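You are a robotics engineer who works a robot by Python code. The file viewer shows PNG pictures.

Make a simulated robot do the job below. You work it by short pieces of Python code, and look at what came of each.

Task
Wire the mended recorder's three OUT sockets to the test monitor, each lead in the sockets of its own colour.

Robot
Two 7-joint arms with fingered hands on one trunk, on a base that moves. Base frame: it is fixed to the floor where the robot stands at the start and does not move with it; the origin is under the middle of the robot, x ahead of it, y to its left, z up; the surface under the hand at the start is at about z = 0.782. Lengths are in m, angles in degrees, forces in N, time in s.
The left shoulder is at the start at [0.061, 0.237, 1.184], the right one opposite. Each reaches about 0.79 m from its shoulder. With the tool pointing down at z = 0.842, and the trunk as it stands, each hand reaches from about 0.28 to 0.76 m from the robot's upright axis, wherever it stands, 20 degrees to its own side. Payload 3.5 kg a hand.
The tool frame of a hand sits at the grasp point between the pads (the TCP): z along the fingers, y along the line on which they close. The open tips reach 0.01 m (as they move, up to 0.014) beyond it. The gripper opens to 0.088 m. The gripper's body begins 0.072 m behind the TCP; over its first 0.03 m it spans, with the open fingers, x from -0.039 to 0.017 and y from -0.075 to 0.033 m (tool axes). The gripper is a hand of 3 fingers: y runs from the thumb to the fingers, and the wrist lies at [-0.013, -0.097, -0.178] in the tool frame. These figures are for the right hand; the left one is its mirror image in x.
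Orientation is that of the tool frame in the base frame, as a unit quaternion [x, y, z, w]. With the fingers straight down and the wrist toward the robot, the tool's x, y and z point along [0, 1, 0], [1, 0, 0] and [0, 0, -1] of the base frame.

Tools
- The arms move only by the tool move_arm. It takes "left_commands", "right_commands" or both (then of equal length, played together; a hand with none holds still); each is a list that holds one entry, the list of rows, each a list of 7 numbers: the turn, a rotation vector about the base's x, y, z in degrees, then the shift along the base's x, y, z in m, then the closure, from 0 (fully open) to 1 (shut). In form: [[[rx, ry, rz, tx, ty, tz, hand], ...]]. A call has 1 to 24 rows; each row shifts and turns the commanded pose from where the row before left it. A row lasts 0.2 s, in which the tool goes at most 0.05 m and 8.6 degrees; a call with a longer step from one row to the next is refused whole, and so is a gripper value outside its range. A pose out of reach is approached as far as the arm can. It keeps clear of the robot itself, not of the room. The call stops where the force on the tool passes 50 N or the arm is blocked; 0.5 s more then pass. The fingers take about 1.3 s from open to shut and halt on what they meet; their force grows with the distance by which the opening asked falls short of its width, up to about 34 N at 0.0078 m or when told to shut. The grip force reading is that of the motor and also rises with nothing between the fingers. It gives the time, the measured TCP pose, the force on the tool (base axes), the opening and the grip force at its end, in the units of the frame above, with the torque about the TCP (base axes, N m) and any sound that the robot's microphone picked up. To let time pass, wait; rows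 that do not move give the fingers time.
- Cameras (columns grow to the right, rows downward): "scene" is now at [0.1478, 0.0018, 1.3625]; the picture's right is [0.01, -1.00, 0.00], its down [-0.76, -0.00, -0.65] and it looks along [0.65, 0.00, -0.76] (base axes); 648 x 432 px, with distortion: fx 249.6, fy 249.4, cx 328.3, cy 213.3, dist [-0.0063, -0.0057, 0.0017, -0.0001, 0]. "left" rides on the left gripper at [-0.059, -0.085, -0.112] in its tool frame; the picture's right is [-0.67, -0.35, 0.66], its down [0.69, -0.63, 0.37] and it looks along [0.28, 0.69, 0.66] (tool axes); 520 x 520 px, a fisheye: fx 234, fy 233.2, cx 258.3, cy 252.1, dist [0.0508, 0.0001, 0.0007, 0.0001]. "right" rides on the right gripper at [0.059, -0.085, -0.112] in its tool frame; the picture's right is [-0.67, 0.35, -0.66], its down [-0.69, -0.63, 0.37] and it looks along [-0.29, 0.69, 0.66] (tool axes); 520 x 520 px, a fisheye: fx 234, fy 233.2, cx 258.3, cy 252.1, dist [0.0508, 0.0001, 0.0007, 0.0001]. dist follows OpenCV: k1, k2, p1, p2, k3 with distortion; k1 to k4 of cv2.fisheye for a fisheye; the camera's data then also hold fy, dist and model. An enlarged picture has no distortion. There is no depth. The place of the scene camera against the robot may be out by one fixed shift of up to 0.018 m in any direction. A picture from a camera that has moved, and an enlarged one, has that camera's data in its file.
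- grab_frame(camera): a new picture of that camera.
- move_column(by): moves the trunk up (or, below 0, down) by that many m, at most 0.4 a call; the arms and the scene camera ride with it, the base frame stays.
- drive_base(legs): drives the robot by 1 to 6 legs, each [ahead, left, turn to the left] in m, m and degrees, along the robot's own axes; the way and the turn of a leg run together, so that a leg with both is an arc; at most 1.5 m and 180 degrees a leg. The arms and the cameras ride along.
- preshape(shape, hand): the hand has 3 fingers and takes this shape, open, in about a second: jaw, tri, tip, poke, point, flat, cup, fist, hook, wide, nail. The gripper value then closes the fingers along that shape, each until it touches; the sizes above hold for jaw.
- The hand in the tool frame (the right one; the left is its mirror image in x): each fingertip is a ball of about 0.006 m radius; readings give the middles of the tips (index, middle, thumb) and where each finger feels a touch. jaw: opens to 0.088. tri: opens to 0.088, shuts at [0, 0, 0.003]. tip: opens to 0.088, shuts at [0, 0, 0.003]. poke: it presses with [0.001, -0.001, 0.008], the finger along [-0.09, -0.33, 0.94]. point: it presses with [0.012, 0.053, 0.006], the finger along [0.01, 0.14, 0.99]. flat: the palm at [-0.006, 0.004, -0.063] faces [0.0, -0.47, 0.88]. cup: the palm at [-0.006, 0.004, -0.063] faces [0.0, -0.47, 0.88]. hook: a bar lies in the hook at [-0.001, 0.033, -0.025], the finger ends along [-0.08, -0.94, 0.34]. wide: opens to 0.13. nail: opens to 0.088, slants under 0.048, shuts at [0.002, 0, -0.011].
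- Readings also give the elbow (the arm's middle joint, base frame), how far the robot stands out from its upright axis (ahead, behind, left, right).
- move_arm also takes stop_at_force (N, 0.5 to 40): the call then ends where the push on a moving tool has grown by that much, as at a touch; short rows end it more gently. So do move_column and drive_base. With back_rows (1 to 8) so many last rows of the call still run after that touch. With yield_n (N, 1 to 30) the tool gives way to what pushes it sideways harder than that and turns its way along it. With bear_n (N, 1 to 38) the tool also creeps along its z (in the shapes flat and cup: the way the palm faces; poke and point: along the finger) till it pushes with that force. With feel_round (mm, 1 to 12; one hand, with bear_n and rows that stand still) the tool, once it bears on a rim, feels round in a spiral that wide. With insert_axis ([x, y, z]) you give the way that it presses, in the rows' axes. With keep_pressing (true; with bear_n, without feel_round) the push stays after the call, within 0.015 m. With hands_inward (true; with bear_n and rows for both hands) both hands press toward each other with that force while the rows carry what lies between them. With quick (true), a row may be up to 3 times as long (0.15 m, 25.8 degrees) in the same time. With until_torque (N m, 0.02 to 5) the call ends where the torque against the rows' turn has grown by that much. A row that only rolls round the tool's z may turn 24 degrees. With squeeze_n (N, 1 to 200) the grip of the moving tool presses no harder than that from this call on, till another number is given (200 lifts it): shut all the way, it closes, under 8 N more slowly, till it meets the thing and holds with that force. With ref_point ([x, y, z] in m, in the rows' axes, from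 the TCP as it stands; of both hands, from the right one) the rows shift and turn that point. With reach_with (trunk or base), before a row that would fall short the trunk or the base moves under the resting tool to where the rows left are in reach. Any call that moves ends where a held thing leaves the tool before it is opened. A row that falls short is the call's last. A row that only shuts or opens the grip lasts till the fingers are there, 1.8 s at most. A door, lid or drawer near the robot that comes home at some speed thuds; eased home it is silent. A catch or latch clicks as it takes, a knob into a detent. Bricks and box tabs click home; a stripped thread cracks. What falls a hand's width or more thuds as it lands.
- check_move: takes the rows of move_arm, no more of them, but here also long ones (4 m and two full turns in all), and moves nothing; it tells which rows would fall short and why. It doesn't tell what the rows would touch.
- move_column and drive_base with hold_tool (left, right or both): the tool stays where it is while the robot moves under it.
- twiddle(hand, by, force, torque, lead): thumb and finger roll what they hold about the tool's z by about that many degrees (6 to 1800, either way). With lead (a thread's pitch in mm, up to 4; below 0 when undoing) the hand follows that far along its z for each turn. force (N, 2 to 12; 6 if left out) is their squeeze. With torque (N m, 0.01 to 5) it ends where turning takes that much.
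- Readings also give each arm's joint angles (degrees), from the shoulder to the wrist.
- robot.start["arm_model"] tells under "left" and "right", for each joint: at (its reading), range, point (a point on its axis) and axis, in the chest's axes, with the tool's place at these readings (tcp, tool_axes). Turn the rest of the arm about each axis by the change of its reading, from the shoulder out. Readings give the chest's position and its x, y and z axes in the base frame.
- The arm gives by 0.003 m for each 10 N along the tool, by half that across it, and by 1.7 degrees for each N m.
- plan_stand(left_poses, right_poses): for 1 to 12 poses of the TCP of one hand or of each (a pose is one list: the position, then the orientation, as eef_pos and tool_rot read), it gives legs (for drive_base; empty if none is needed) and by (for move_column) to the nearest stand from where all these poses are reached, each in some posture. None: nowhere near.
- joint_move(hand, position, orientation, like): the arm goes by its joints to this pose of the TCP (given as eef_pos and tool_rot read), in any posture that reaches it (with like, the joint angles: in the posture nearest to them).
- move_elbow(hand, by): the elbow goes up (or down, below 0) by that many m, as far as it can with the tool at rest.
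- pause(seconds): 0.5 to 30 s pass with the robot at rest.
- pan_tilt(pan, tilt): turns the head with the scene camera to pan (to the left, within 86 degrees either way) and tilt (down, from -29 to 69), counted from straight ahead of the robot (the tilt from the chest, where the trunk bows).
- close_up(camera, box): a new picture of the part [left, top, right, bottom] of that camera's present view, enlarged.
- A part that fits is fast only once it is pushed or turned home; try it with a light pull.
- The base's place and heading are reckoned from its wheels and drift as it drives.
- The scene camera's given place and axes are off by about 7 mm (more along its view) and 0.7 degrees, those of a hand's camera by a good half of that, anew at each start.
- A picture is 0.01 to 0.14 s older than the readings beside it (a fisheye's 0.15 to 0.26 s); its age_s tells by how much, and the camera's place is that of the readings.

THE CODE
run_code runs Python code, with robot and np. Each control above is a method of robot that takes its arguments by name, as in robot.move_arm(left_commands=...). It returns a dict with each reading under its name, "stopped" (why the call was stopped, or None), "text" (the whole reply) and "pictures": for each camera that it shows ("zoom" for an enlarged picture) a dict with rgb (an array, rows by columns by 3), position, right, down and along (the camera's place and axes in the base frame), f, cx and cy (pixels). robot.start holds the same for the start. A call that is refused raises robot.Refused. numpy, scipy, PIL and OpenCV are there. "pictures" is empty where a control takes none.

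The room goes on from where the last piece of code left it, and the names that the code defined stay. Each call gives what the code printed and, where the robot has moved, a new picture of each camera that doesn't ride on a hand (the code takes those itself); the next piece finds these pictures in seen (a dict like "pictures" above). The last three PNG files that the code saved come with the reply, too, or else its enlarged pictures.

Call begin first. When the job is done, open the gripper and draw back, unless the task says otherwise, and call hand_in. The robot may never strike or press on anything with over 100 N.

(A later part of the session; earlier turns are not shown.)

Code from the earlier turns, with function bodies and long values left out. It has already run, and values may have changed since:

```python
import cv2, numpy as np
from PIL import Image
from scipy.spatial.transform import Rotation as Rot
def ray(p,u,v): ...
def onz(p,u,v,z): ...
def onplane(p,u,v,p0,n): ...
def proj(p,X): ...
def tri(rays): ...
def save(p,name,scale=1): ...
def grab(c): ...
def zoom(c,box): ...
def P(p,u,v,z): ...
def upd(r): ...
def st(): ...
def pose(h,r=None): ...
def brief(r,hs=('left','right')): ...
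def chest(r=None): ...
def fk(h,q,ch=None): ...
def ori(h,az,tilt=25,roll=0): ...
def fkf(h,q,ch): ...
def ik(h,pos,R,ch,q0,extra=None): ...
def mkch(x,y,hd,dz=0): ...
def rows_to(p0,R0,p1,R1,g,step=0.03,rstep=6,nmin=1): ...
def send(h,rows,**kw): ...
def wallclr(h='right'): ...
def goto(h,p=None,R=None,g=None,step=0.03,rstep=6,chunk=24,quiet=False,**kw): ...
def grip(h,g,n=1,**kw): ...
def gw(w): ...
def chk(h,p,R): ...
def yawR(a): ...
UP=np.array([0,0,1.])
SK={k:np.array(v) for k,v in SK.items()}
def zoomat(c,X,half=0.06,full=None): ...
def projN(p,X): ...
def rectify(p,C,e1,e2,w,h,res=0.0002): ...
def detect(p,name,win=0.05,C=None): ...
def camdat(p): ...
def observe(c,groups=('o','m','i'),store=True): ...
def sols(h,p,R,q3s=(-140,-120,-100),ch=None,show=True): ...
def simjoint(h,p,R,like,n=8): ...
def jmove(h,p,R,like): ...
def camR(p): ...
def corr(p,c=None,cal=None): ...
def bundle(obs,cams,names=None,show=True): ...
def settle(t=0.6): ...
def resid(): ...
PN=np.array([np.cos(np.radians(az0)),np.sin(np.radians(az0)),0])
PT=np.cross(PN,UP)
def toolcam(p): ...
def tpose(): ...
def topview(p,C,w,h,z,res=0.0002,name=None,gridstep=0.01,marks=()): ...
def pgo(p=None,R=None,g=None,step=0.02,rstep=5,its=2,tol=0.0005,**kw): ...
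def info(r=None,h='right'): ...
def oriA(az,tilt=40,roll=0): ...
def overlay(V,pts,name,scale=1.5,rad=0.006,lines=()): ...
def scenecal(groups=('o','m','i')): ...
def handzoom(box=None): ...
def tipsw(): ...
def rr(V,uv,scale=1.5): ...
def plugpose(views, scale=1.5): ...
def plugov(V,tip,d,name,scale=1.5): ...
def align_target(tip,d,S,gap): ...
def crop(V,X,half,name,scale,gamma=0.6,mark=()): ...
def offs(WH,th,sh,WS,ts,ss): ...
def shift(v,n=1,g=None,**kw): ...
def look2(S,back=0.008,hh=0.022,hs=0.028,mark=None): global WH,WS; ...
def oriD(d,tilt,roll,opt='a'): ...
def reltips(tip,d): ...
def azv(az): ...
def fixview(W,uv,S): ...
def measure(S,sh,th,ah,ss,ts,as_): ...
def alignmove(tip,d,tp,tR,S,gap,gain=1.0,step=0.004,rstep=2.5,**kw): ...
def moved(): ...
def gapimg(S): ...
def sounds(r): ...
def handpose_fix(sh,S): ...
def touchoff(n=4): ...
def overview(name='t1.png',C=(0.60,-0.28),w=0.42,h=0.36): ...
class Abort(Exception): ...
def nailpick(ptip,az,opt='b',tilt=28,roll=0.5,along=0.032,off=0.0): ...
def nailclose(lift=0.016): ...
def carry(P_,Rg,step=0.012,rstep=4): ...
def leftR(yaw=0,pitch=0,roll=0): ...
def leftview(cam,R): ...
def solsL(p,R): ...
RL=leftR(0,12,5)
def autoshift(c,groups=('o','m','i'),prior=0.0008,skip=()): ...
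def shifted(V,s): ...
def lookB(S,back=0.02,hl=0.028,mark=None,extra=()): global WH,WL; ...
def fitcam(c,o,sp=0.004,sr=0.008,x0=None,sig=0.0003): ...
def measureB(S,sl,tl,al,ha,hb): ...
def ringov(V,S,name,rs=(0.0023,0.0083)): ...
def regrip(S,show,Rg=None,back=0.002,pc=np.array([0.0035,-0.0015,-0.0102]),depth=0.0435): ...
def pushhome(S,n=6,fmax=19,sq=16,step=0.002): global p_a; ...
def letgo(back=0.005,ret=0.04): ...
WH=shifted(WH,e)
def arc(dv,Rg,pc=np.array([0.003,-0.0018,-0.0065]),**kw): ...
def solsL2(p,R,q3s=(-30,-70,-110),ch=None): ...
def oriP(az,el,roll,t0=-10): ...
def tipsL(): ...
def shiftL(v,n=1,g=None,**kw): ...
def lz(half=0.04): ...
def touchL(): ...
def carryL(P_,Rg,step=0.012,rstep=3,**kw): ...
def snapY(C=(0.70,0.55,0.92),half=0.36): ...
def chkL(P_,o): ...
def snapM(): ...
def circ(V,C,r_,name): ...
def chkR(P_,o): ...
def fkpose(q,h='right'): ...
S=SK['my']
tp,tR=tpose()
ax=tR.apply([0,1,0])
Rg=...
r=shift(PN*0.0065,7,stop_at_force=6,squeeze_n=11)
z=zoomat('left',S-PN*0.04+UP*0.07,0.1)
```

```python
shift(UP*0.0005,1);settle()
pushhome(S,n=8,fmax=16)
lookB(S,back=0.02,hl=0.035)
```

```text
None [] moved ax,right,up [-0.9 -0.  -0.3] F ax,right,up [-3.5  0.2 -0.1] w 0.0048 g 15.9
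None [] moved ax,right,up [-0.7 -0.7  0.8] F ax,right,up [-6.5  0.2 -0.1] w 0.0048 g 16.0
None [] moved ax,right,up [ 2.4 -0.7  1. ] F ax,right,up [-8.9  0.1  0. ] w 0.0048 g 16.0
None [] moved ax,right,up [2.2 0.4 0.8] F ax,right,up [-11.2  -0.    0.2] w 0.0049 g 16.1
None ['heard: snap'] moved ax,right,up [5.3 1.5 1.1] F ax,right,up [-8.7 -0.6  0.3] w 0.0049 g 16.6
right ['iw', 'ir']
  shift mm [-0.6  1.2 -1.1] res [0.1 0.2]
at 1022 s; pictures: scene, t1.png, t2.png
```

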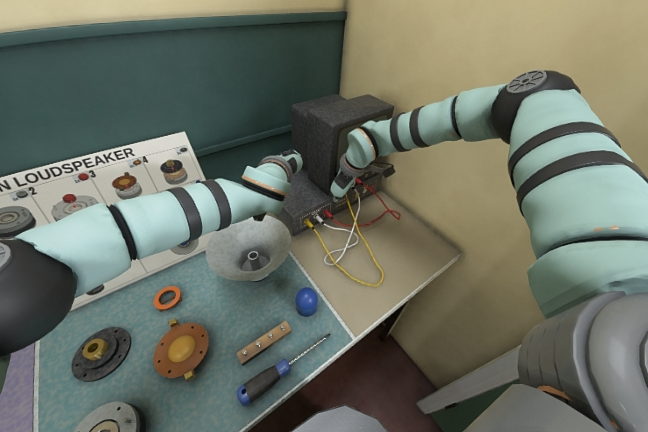

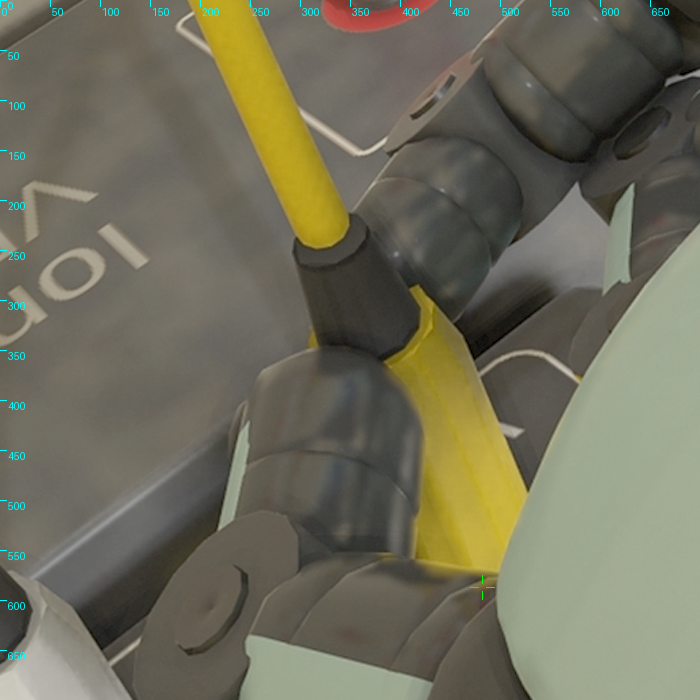

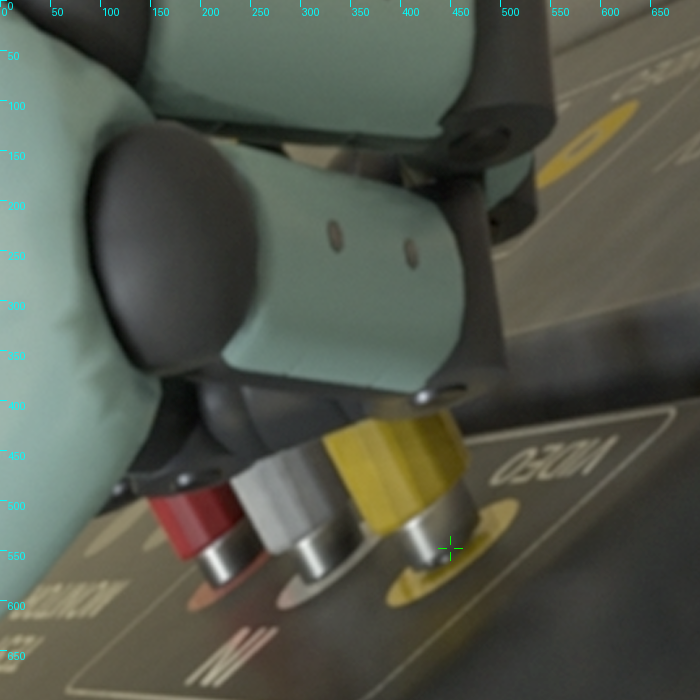

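```python
pushhome(S,n=3,fmax=12,step=0.0015)
letgo(back=0.0065,ret=0.035)
r=goto('right',[0.66,-0.25,0.98],ori('right',0,28,30),g=gw(0.024),step=0.012,rstep=4,chunk=4,stop_at_force=5)
settle()
z=zoomat('left',SK['mw']-PN*0.012,0.04);save(cv2.resize(z['rgb'],None,fx=1.5,fy=1.5,interpolation=cv2.INTER_CUBIC),'t1.png')
z=zoomat('left',SK['ow']-PN*0.012,0.05);save(cv2.resize(z['rgb'],None,fx=1.5,fy=1.5,interpolation=cv2.INTER_CUBIC),'t2.png')
f=grab('right');save(f['rgb'],'t3.png')
```

```text
None [] moved ax,right,up [ 2.1 -2.4 -2.2] F ax,right,up [-9.8  0.2  0.2] w 0.0049 g 16.0
None [] moved ax,right,up [ 2.  -1.3 -0.7] F ax,right,up [-13.3  -1.    0.2] w 0.0051 g 16.0
F [-1.6 -0.5  0.3]
None
right at [ 0.6588 -0.2499  0.9815] err [-0.0012  0.0001  0.0015] 0.14 F [0.1, -0.4, -0.5] w 0.0227 g 0.2 elb [0.3383, -0.3371, 1.2972] q [115.2, 88.3, -125.1, 106.0, -86.3, 44.9, 89.8]
at 1034 s; pictures: scene, t1.png, t2.png, t3.png
```

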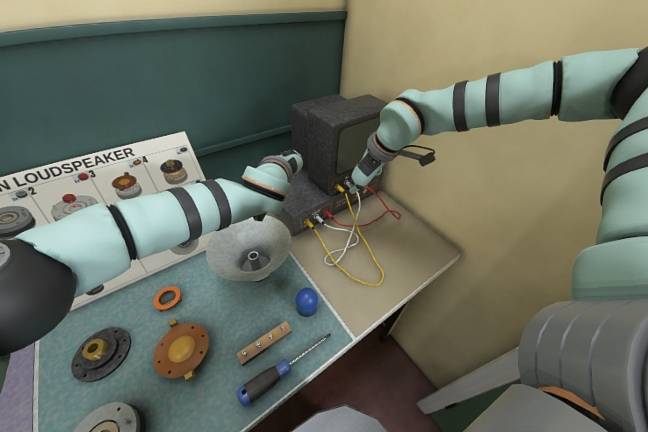

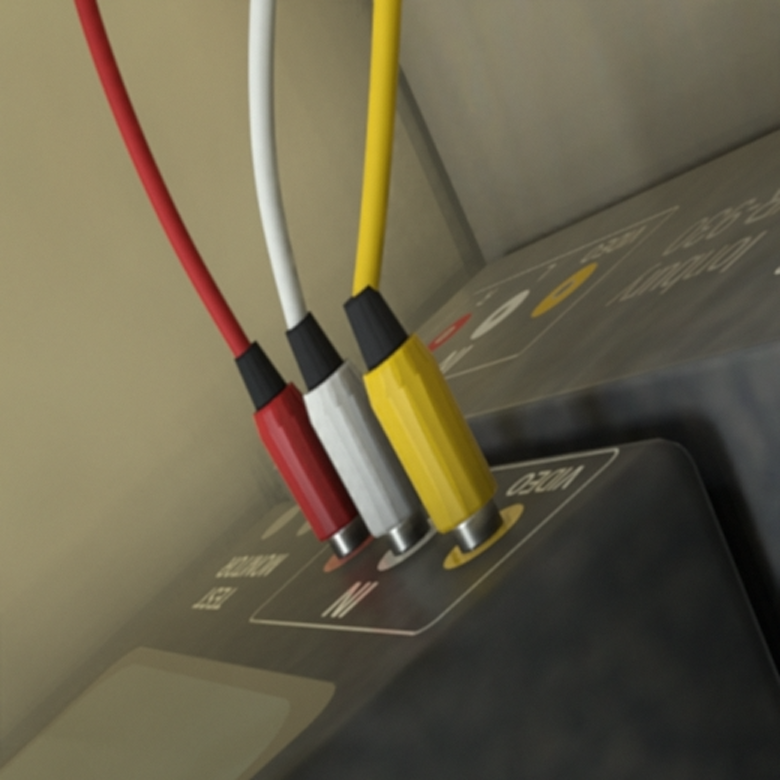

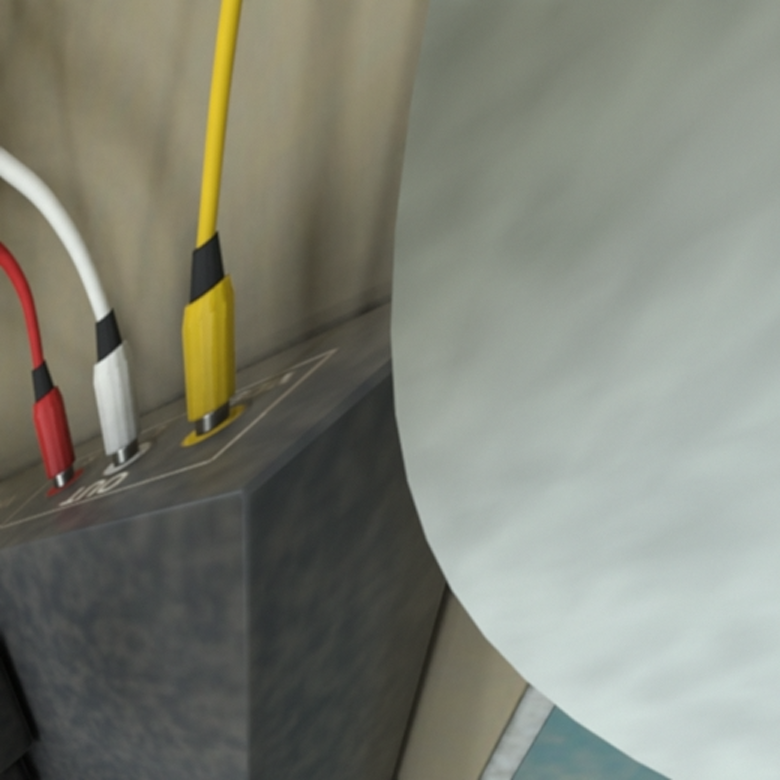

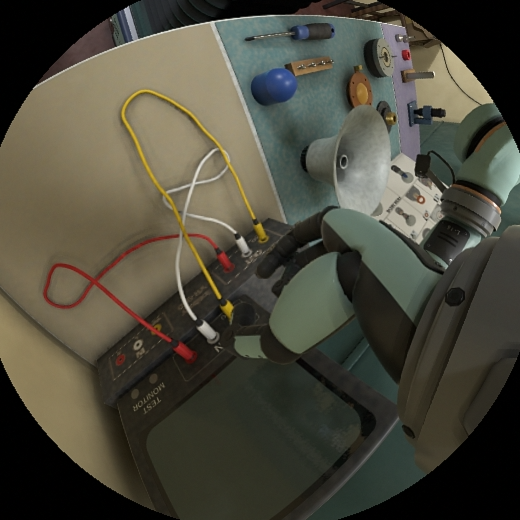

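```python
s=autoshift('right');rows=[]
for names in (('my','mw','mr'),('oy','ow','orr')):
    ims=[]
    for nm in names:
        Z=crop(shifted(zoomat('right',SK[nm]-PN*0.015,0.035),s),SK[nm]-PN*0.015,0.026,None,1);plugov(Z,SK[nm]+PN*0.013,PN,'tmp.png',1);ims.append(cv2.resize(np.array(Image.open('tmp.png')),(466,466),interpolation=cv2.INTER_AREA))
    rows.append(np.hstack(ims))
import os;os.remove('tmp.png')
save(np.vstack(rows),'t1.png')
rows=[]
for names in (('my','mw','mr'),('oy','ow','orr')):
    rows.append(np.hstack([cv2.resize(crop(zoomat('left',SK[nm]-PN*0.005,0.025),SK[nm]-PN*0.005,0.016,None,1,gamma=0.7)['rgb'],(400,400),interpolation=cv2.INTER_AREA) for nm in names]))
save(np.vstack(rows),'t2.png')
```

```text
right ['iw', 'ir']
  shift mm [-0.4  0.9 -0.6] res [0.1 0.1]
at 1034 s; pictures: t1.png, t2.png
```

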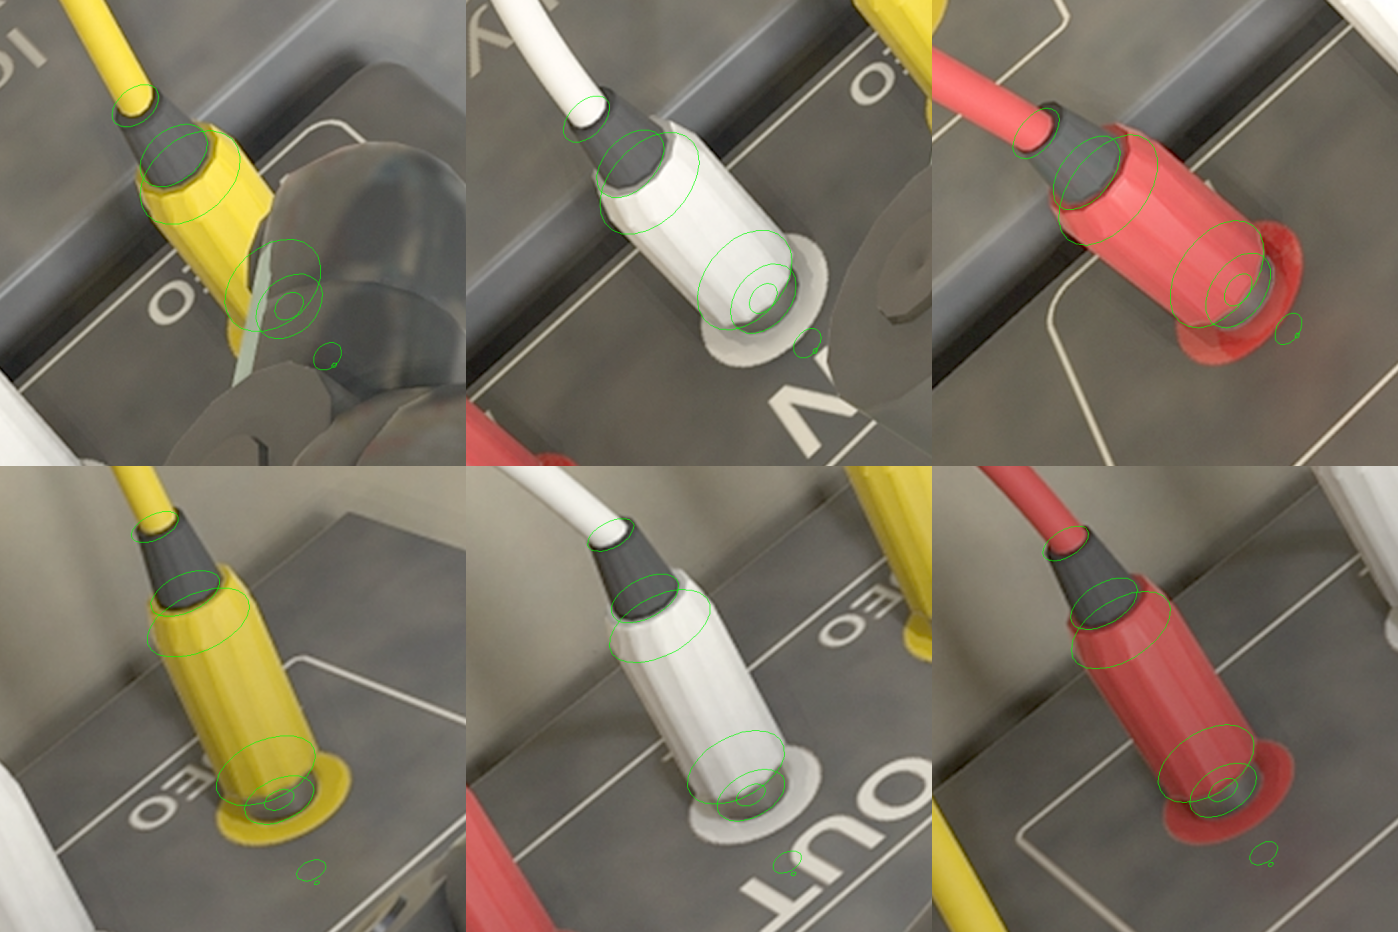

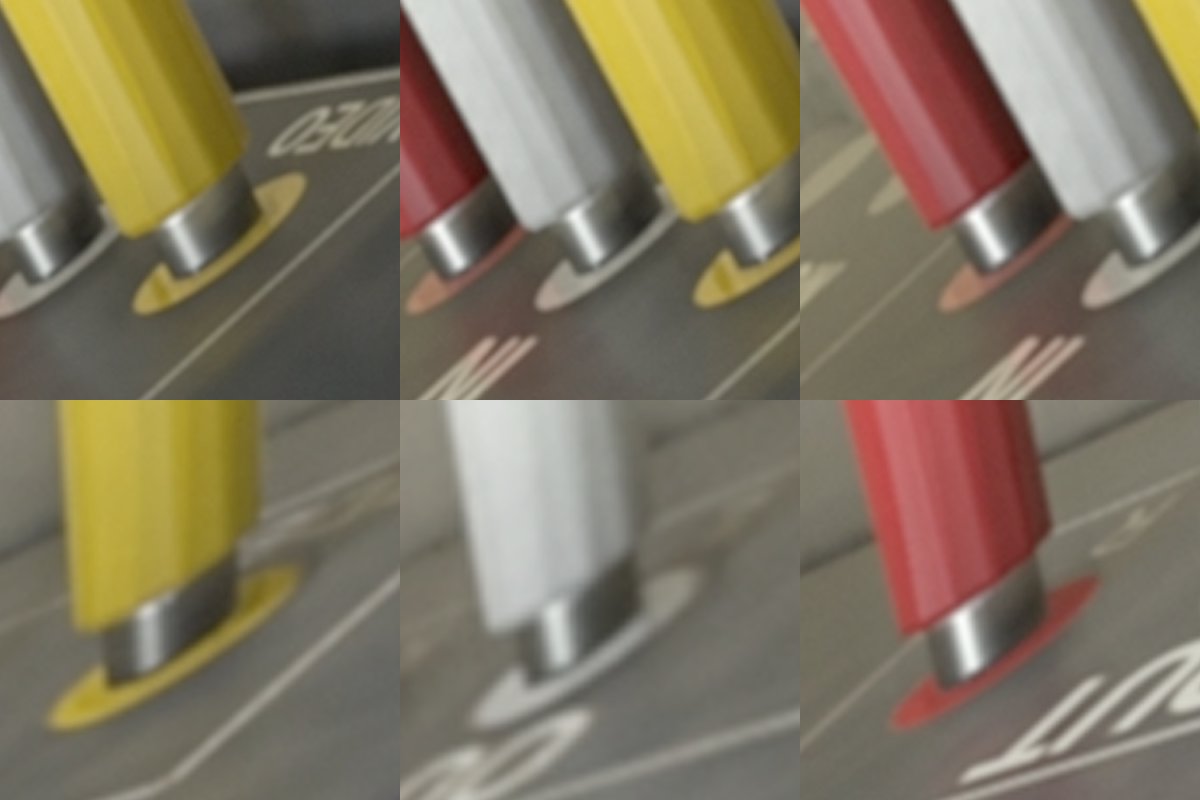

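```python
q=simjoint('left',[0.70,0.05,1.14],RL,[104,38,-85,113,35,-67,29],n=3)
r=jmove('left',[0.70,0.05,1.14],RL,q)
r=goto('left',[0.64,0.27,1.15],leftR(-10,55,0),g=0.0,step=0.02,rstep=4)
r=goto('right',[0.63,-0.17,1.06],ori('right',0,26,32),step=0.012,rstep=3,chunk=3,stop_at_force=6)
grip('right',0.0);settle(2)
brief(st(),('left','right'))
r=upd(robot.pan_tilt(pan=-8,tilt=40));settle()
```

```text
target [105.  39. -85. 113.  35. -67.  29.] 0.0 0.0
 tcp [ 0.791 -0.091  1.026] cam [ 0.671 -0.001  0.999] wr [0.622 0.004 1.084] elb [0.518 0.262 1.156]
 tcp [ 0.763 -0.028  1.086] cam [0.641 0.06  1.059] wr [0.593 0.067 1.144] elb [0.541 0.343 1.206]
 tcp [0.7  0.05 1.14] cam [0.58  0.14  1.113] wr [0.53  0.146 1.198] elb [0.534 0.427 1.255]
t 1035.9 stopped None
left [0.7005, 0.0495, 1.1393] [0.776, -0.033, 0.629, -0.029] F [0.5, 0.2, 0.1] M [-0.02, 0.0, 0.0] w 0.0201 g 0.1 elb [0.5332, 0.4286, 1.2627] q [105.0, 38.0, -85.6, 112.9, 34.3, -67.7, 29.9]
left at [0.6404 0.2736 1.1503] err [0.0004 0.0036 0.0003] 0.22 F [-0.2, 0.2, -0.1] w 0.0838 g 0.0 elb [0.3933, 0.6161, 1.3151] q [114.5, 84.7, -91.4, 120.5, 129.8, -42.3, -44.9]
right at [ 0.6297 -0.1724  1.0593] err [-0.0003 -0.0024 -0.0007] 0.45 F [0.1, -0.1, -1.1] w 0.0227 g 0.1 elb [0.3323, -0.3214, 1.3325] q [128.0, 86.6, -122.1, 117.1, -95.0, 60.0, 105.0]
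t 1053.1 stopped None
left [0.6395, 0.2728, 1.1502] [0.951, -0.083, 0.298, 0.027] F [0.4, -0.3, 0.8] M [0.0, 0.01, -0.02] w 0.0838 g 0.1 elb [0.3938, 0.6168, 1.3152] q [114.5, 84.7, -91.5, 120.5, 129.7, -42.4, -44.8]
right [0.6297, -0.1725, 1.059] [-0.06, 0.936, -0.271, 0.216] F [-0.2, -0.1, -0.3] M [-0.02, 0.02, 0.02] w 0.0766 g 0.1 elb [0.3323, -0.3214, 1.3325] q [128.0, 86.6, -122.0, 117.1, -95.0, 59.9, 105.0]
at 1055 s; pictures: scene
```

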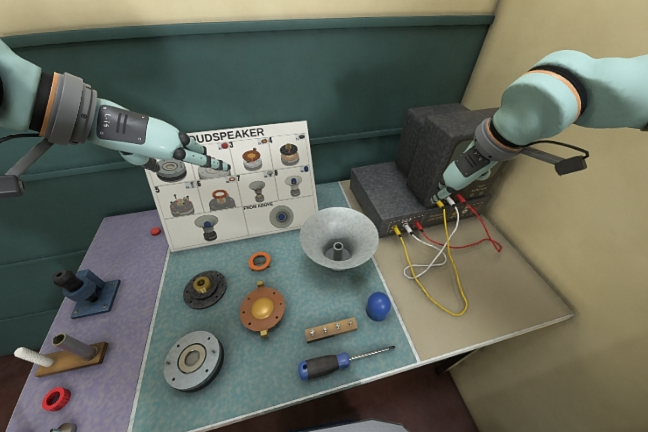

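```python
r=goto('right',[0.65,-0.16,1.19],ori('right',0,34,32),step=0.012,rstep=3,chunk=3,stop_at_force=6);settle(3)
z=zoomat('scene',np.array([0.68,-0.22,0.85]),0.24);save(cv2.resize(z['rgb'],None,fx=1.6,fy=1.6,interpolation=cv2.INTER_CUBIC),'t1.png')
s0=robot.start['pictures']['scene'];save(s0['rgb'],'t2.png')
V=zoomat('scene',np.array([0.6,0.15,0.80]),0.6)
topview(V,(0.62,0.15),0.9,0.55,0.786,0.0009,'t3.png',0.05);
```

```text
right at [ 0.6514 -0.1628  1.1898] err [ 0.0014 -0.0028 -0.0002] 0.21 F [0.4, 0.4, -0.6] w 0.0766 g 0.1 elb [0.3148, -0.3166, 1.3592] q [140.5, 86.8, -116.1, 107.8, -88.0, 74.1, 89.0]
at 1069 s; pictures: scene, t1.png, t2.png, t3.png
```

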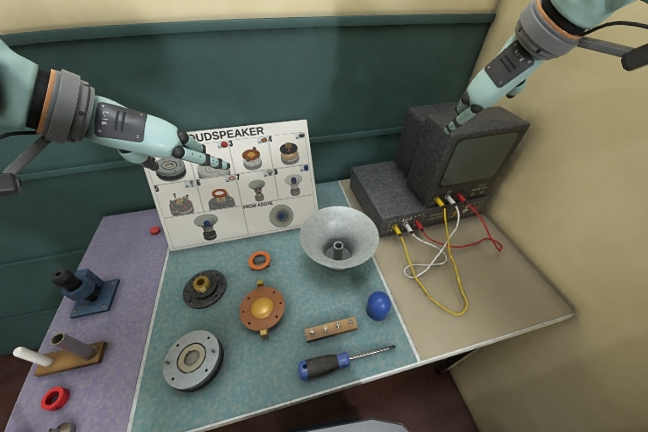

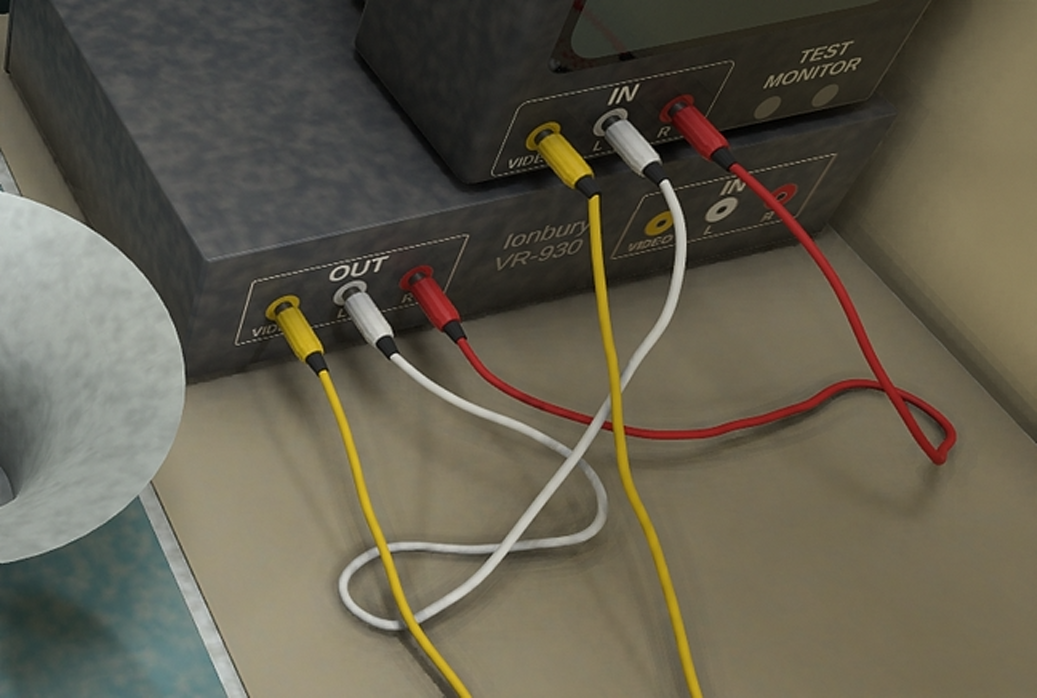

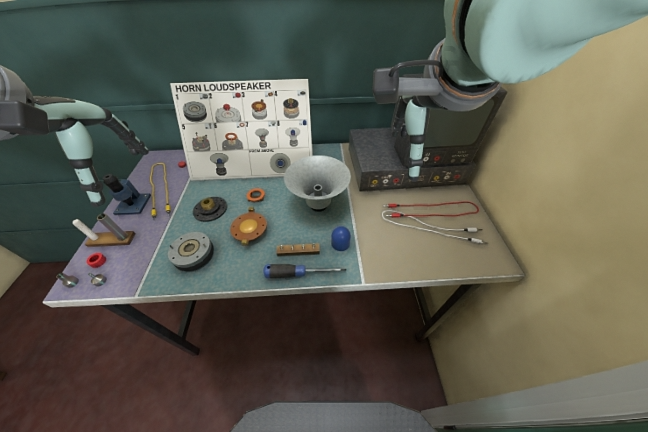

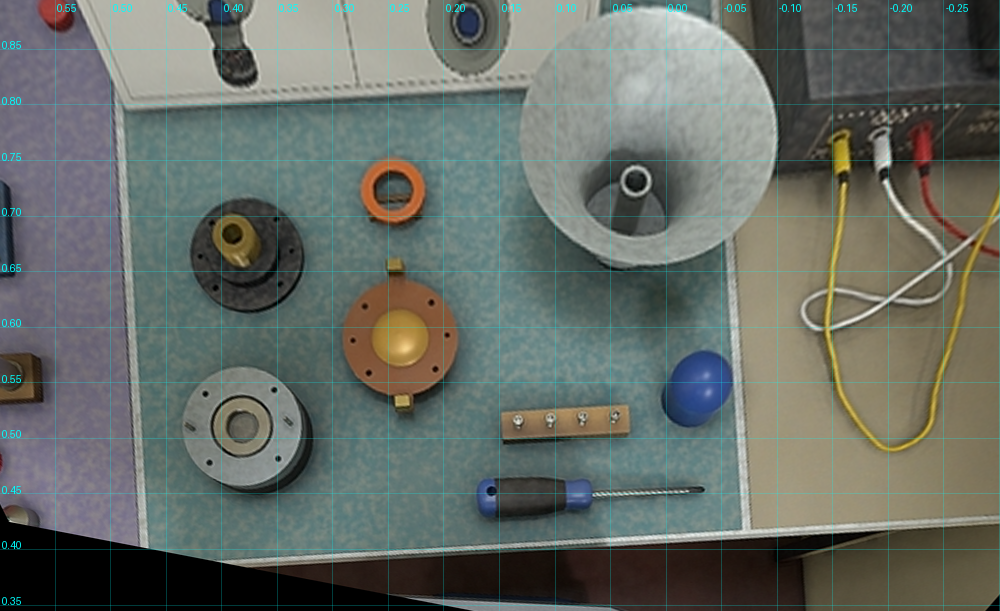

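Request:
hand_in()

```text
Handed in.
```

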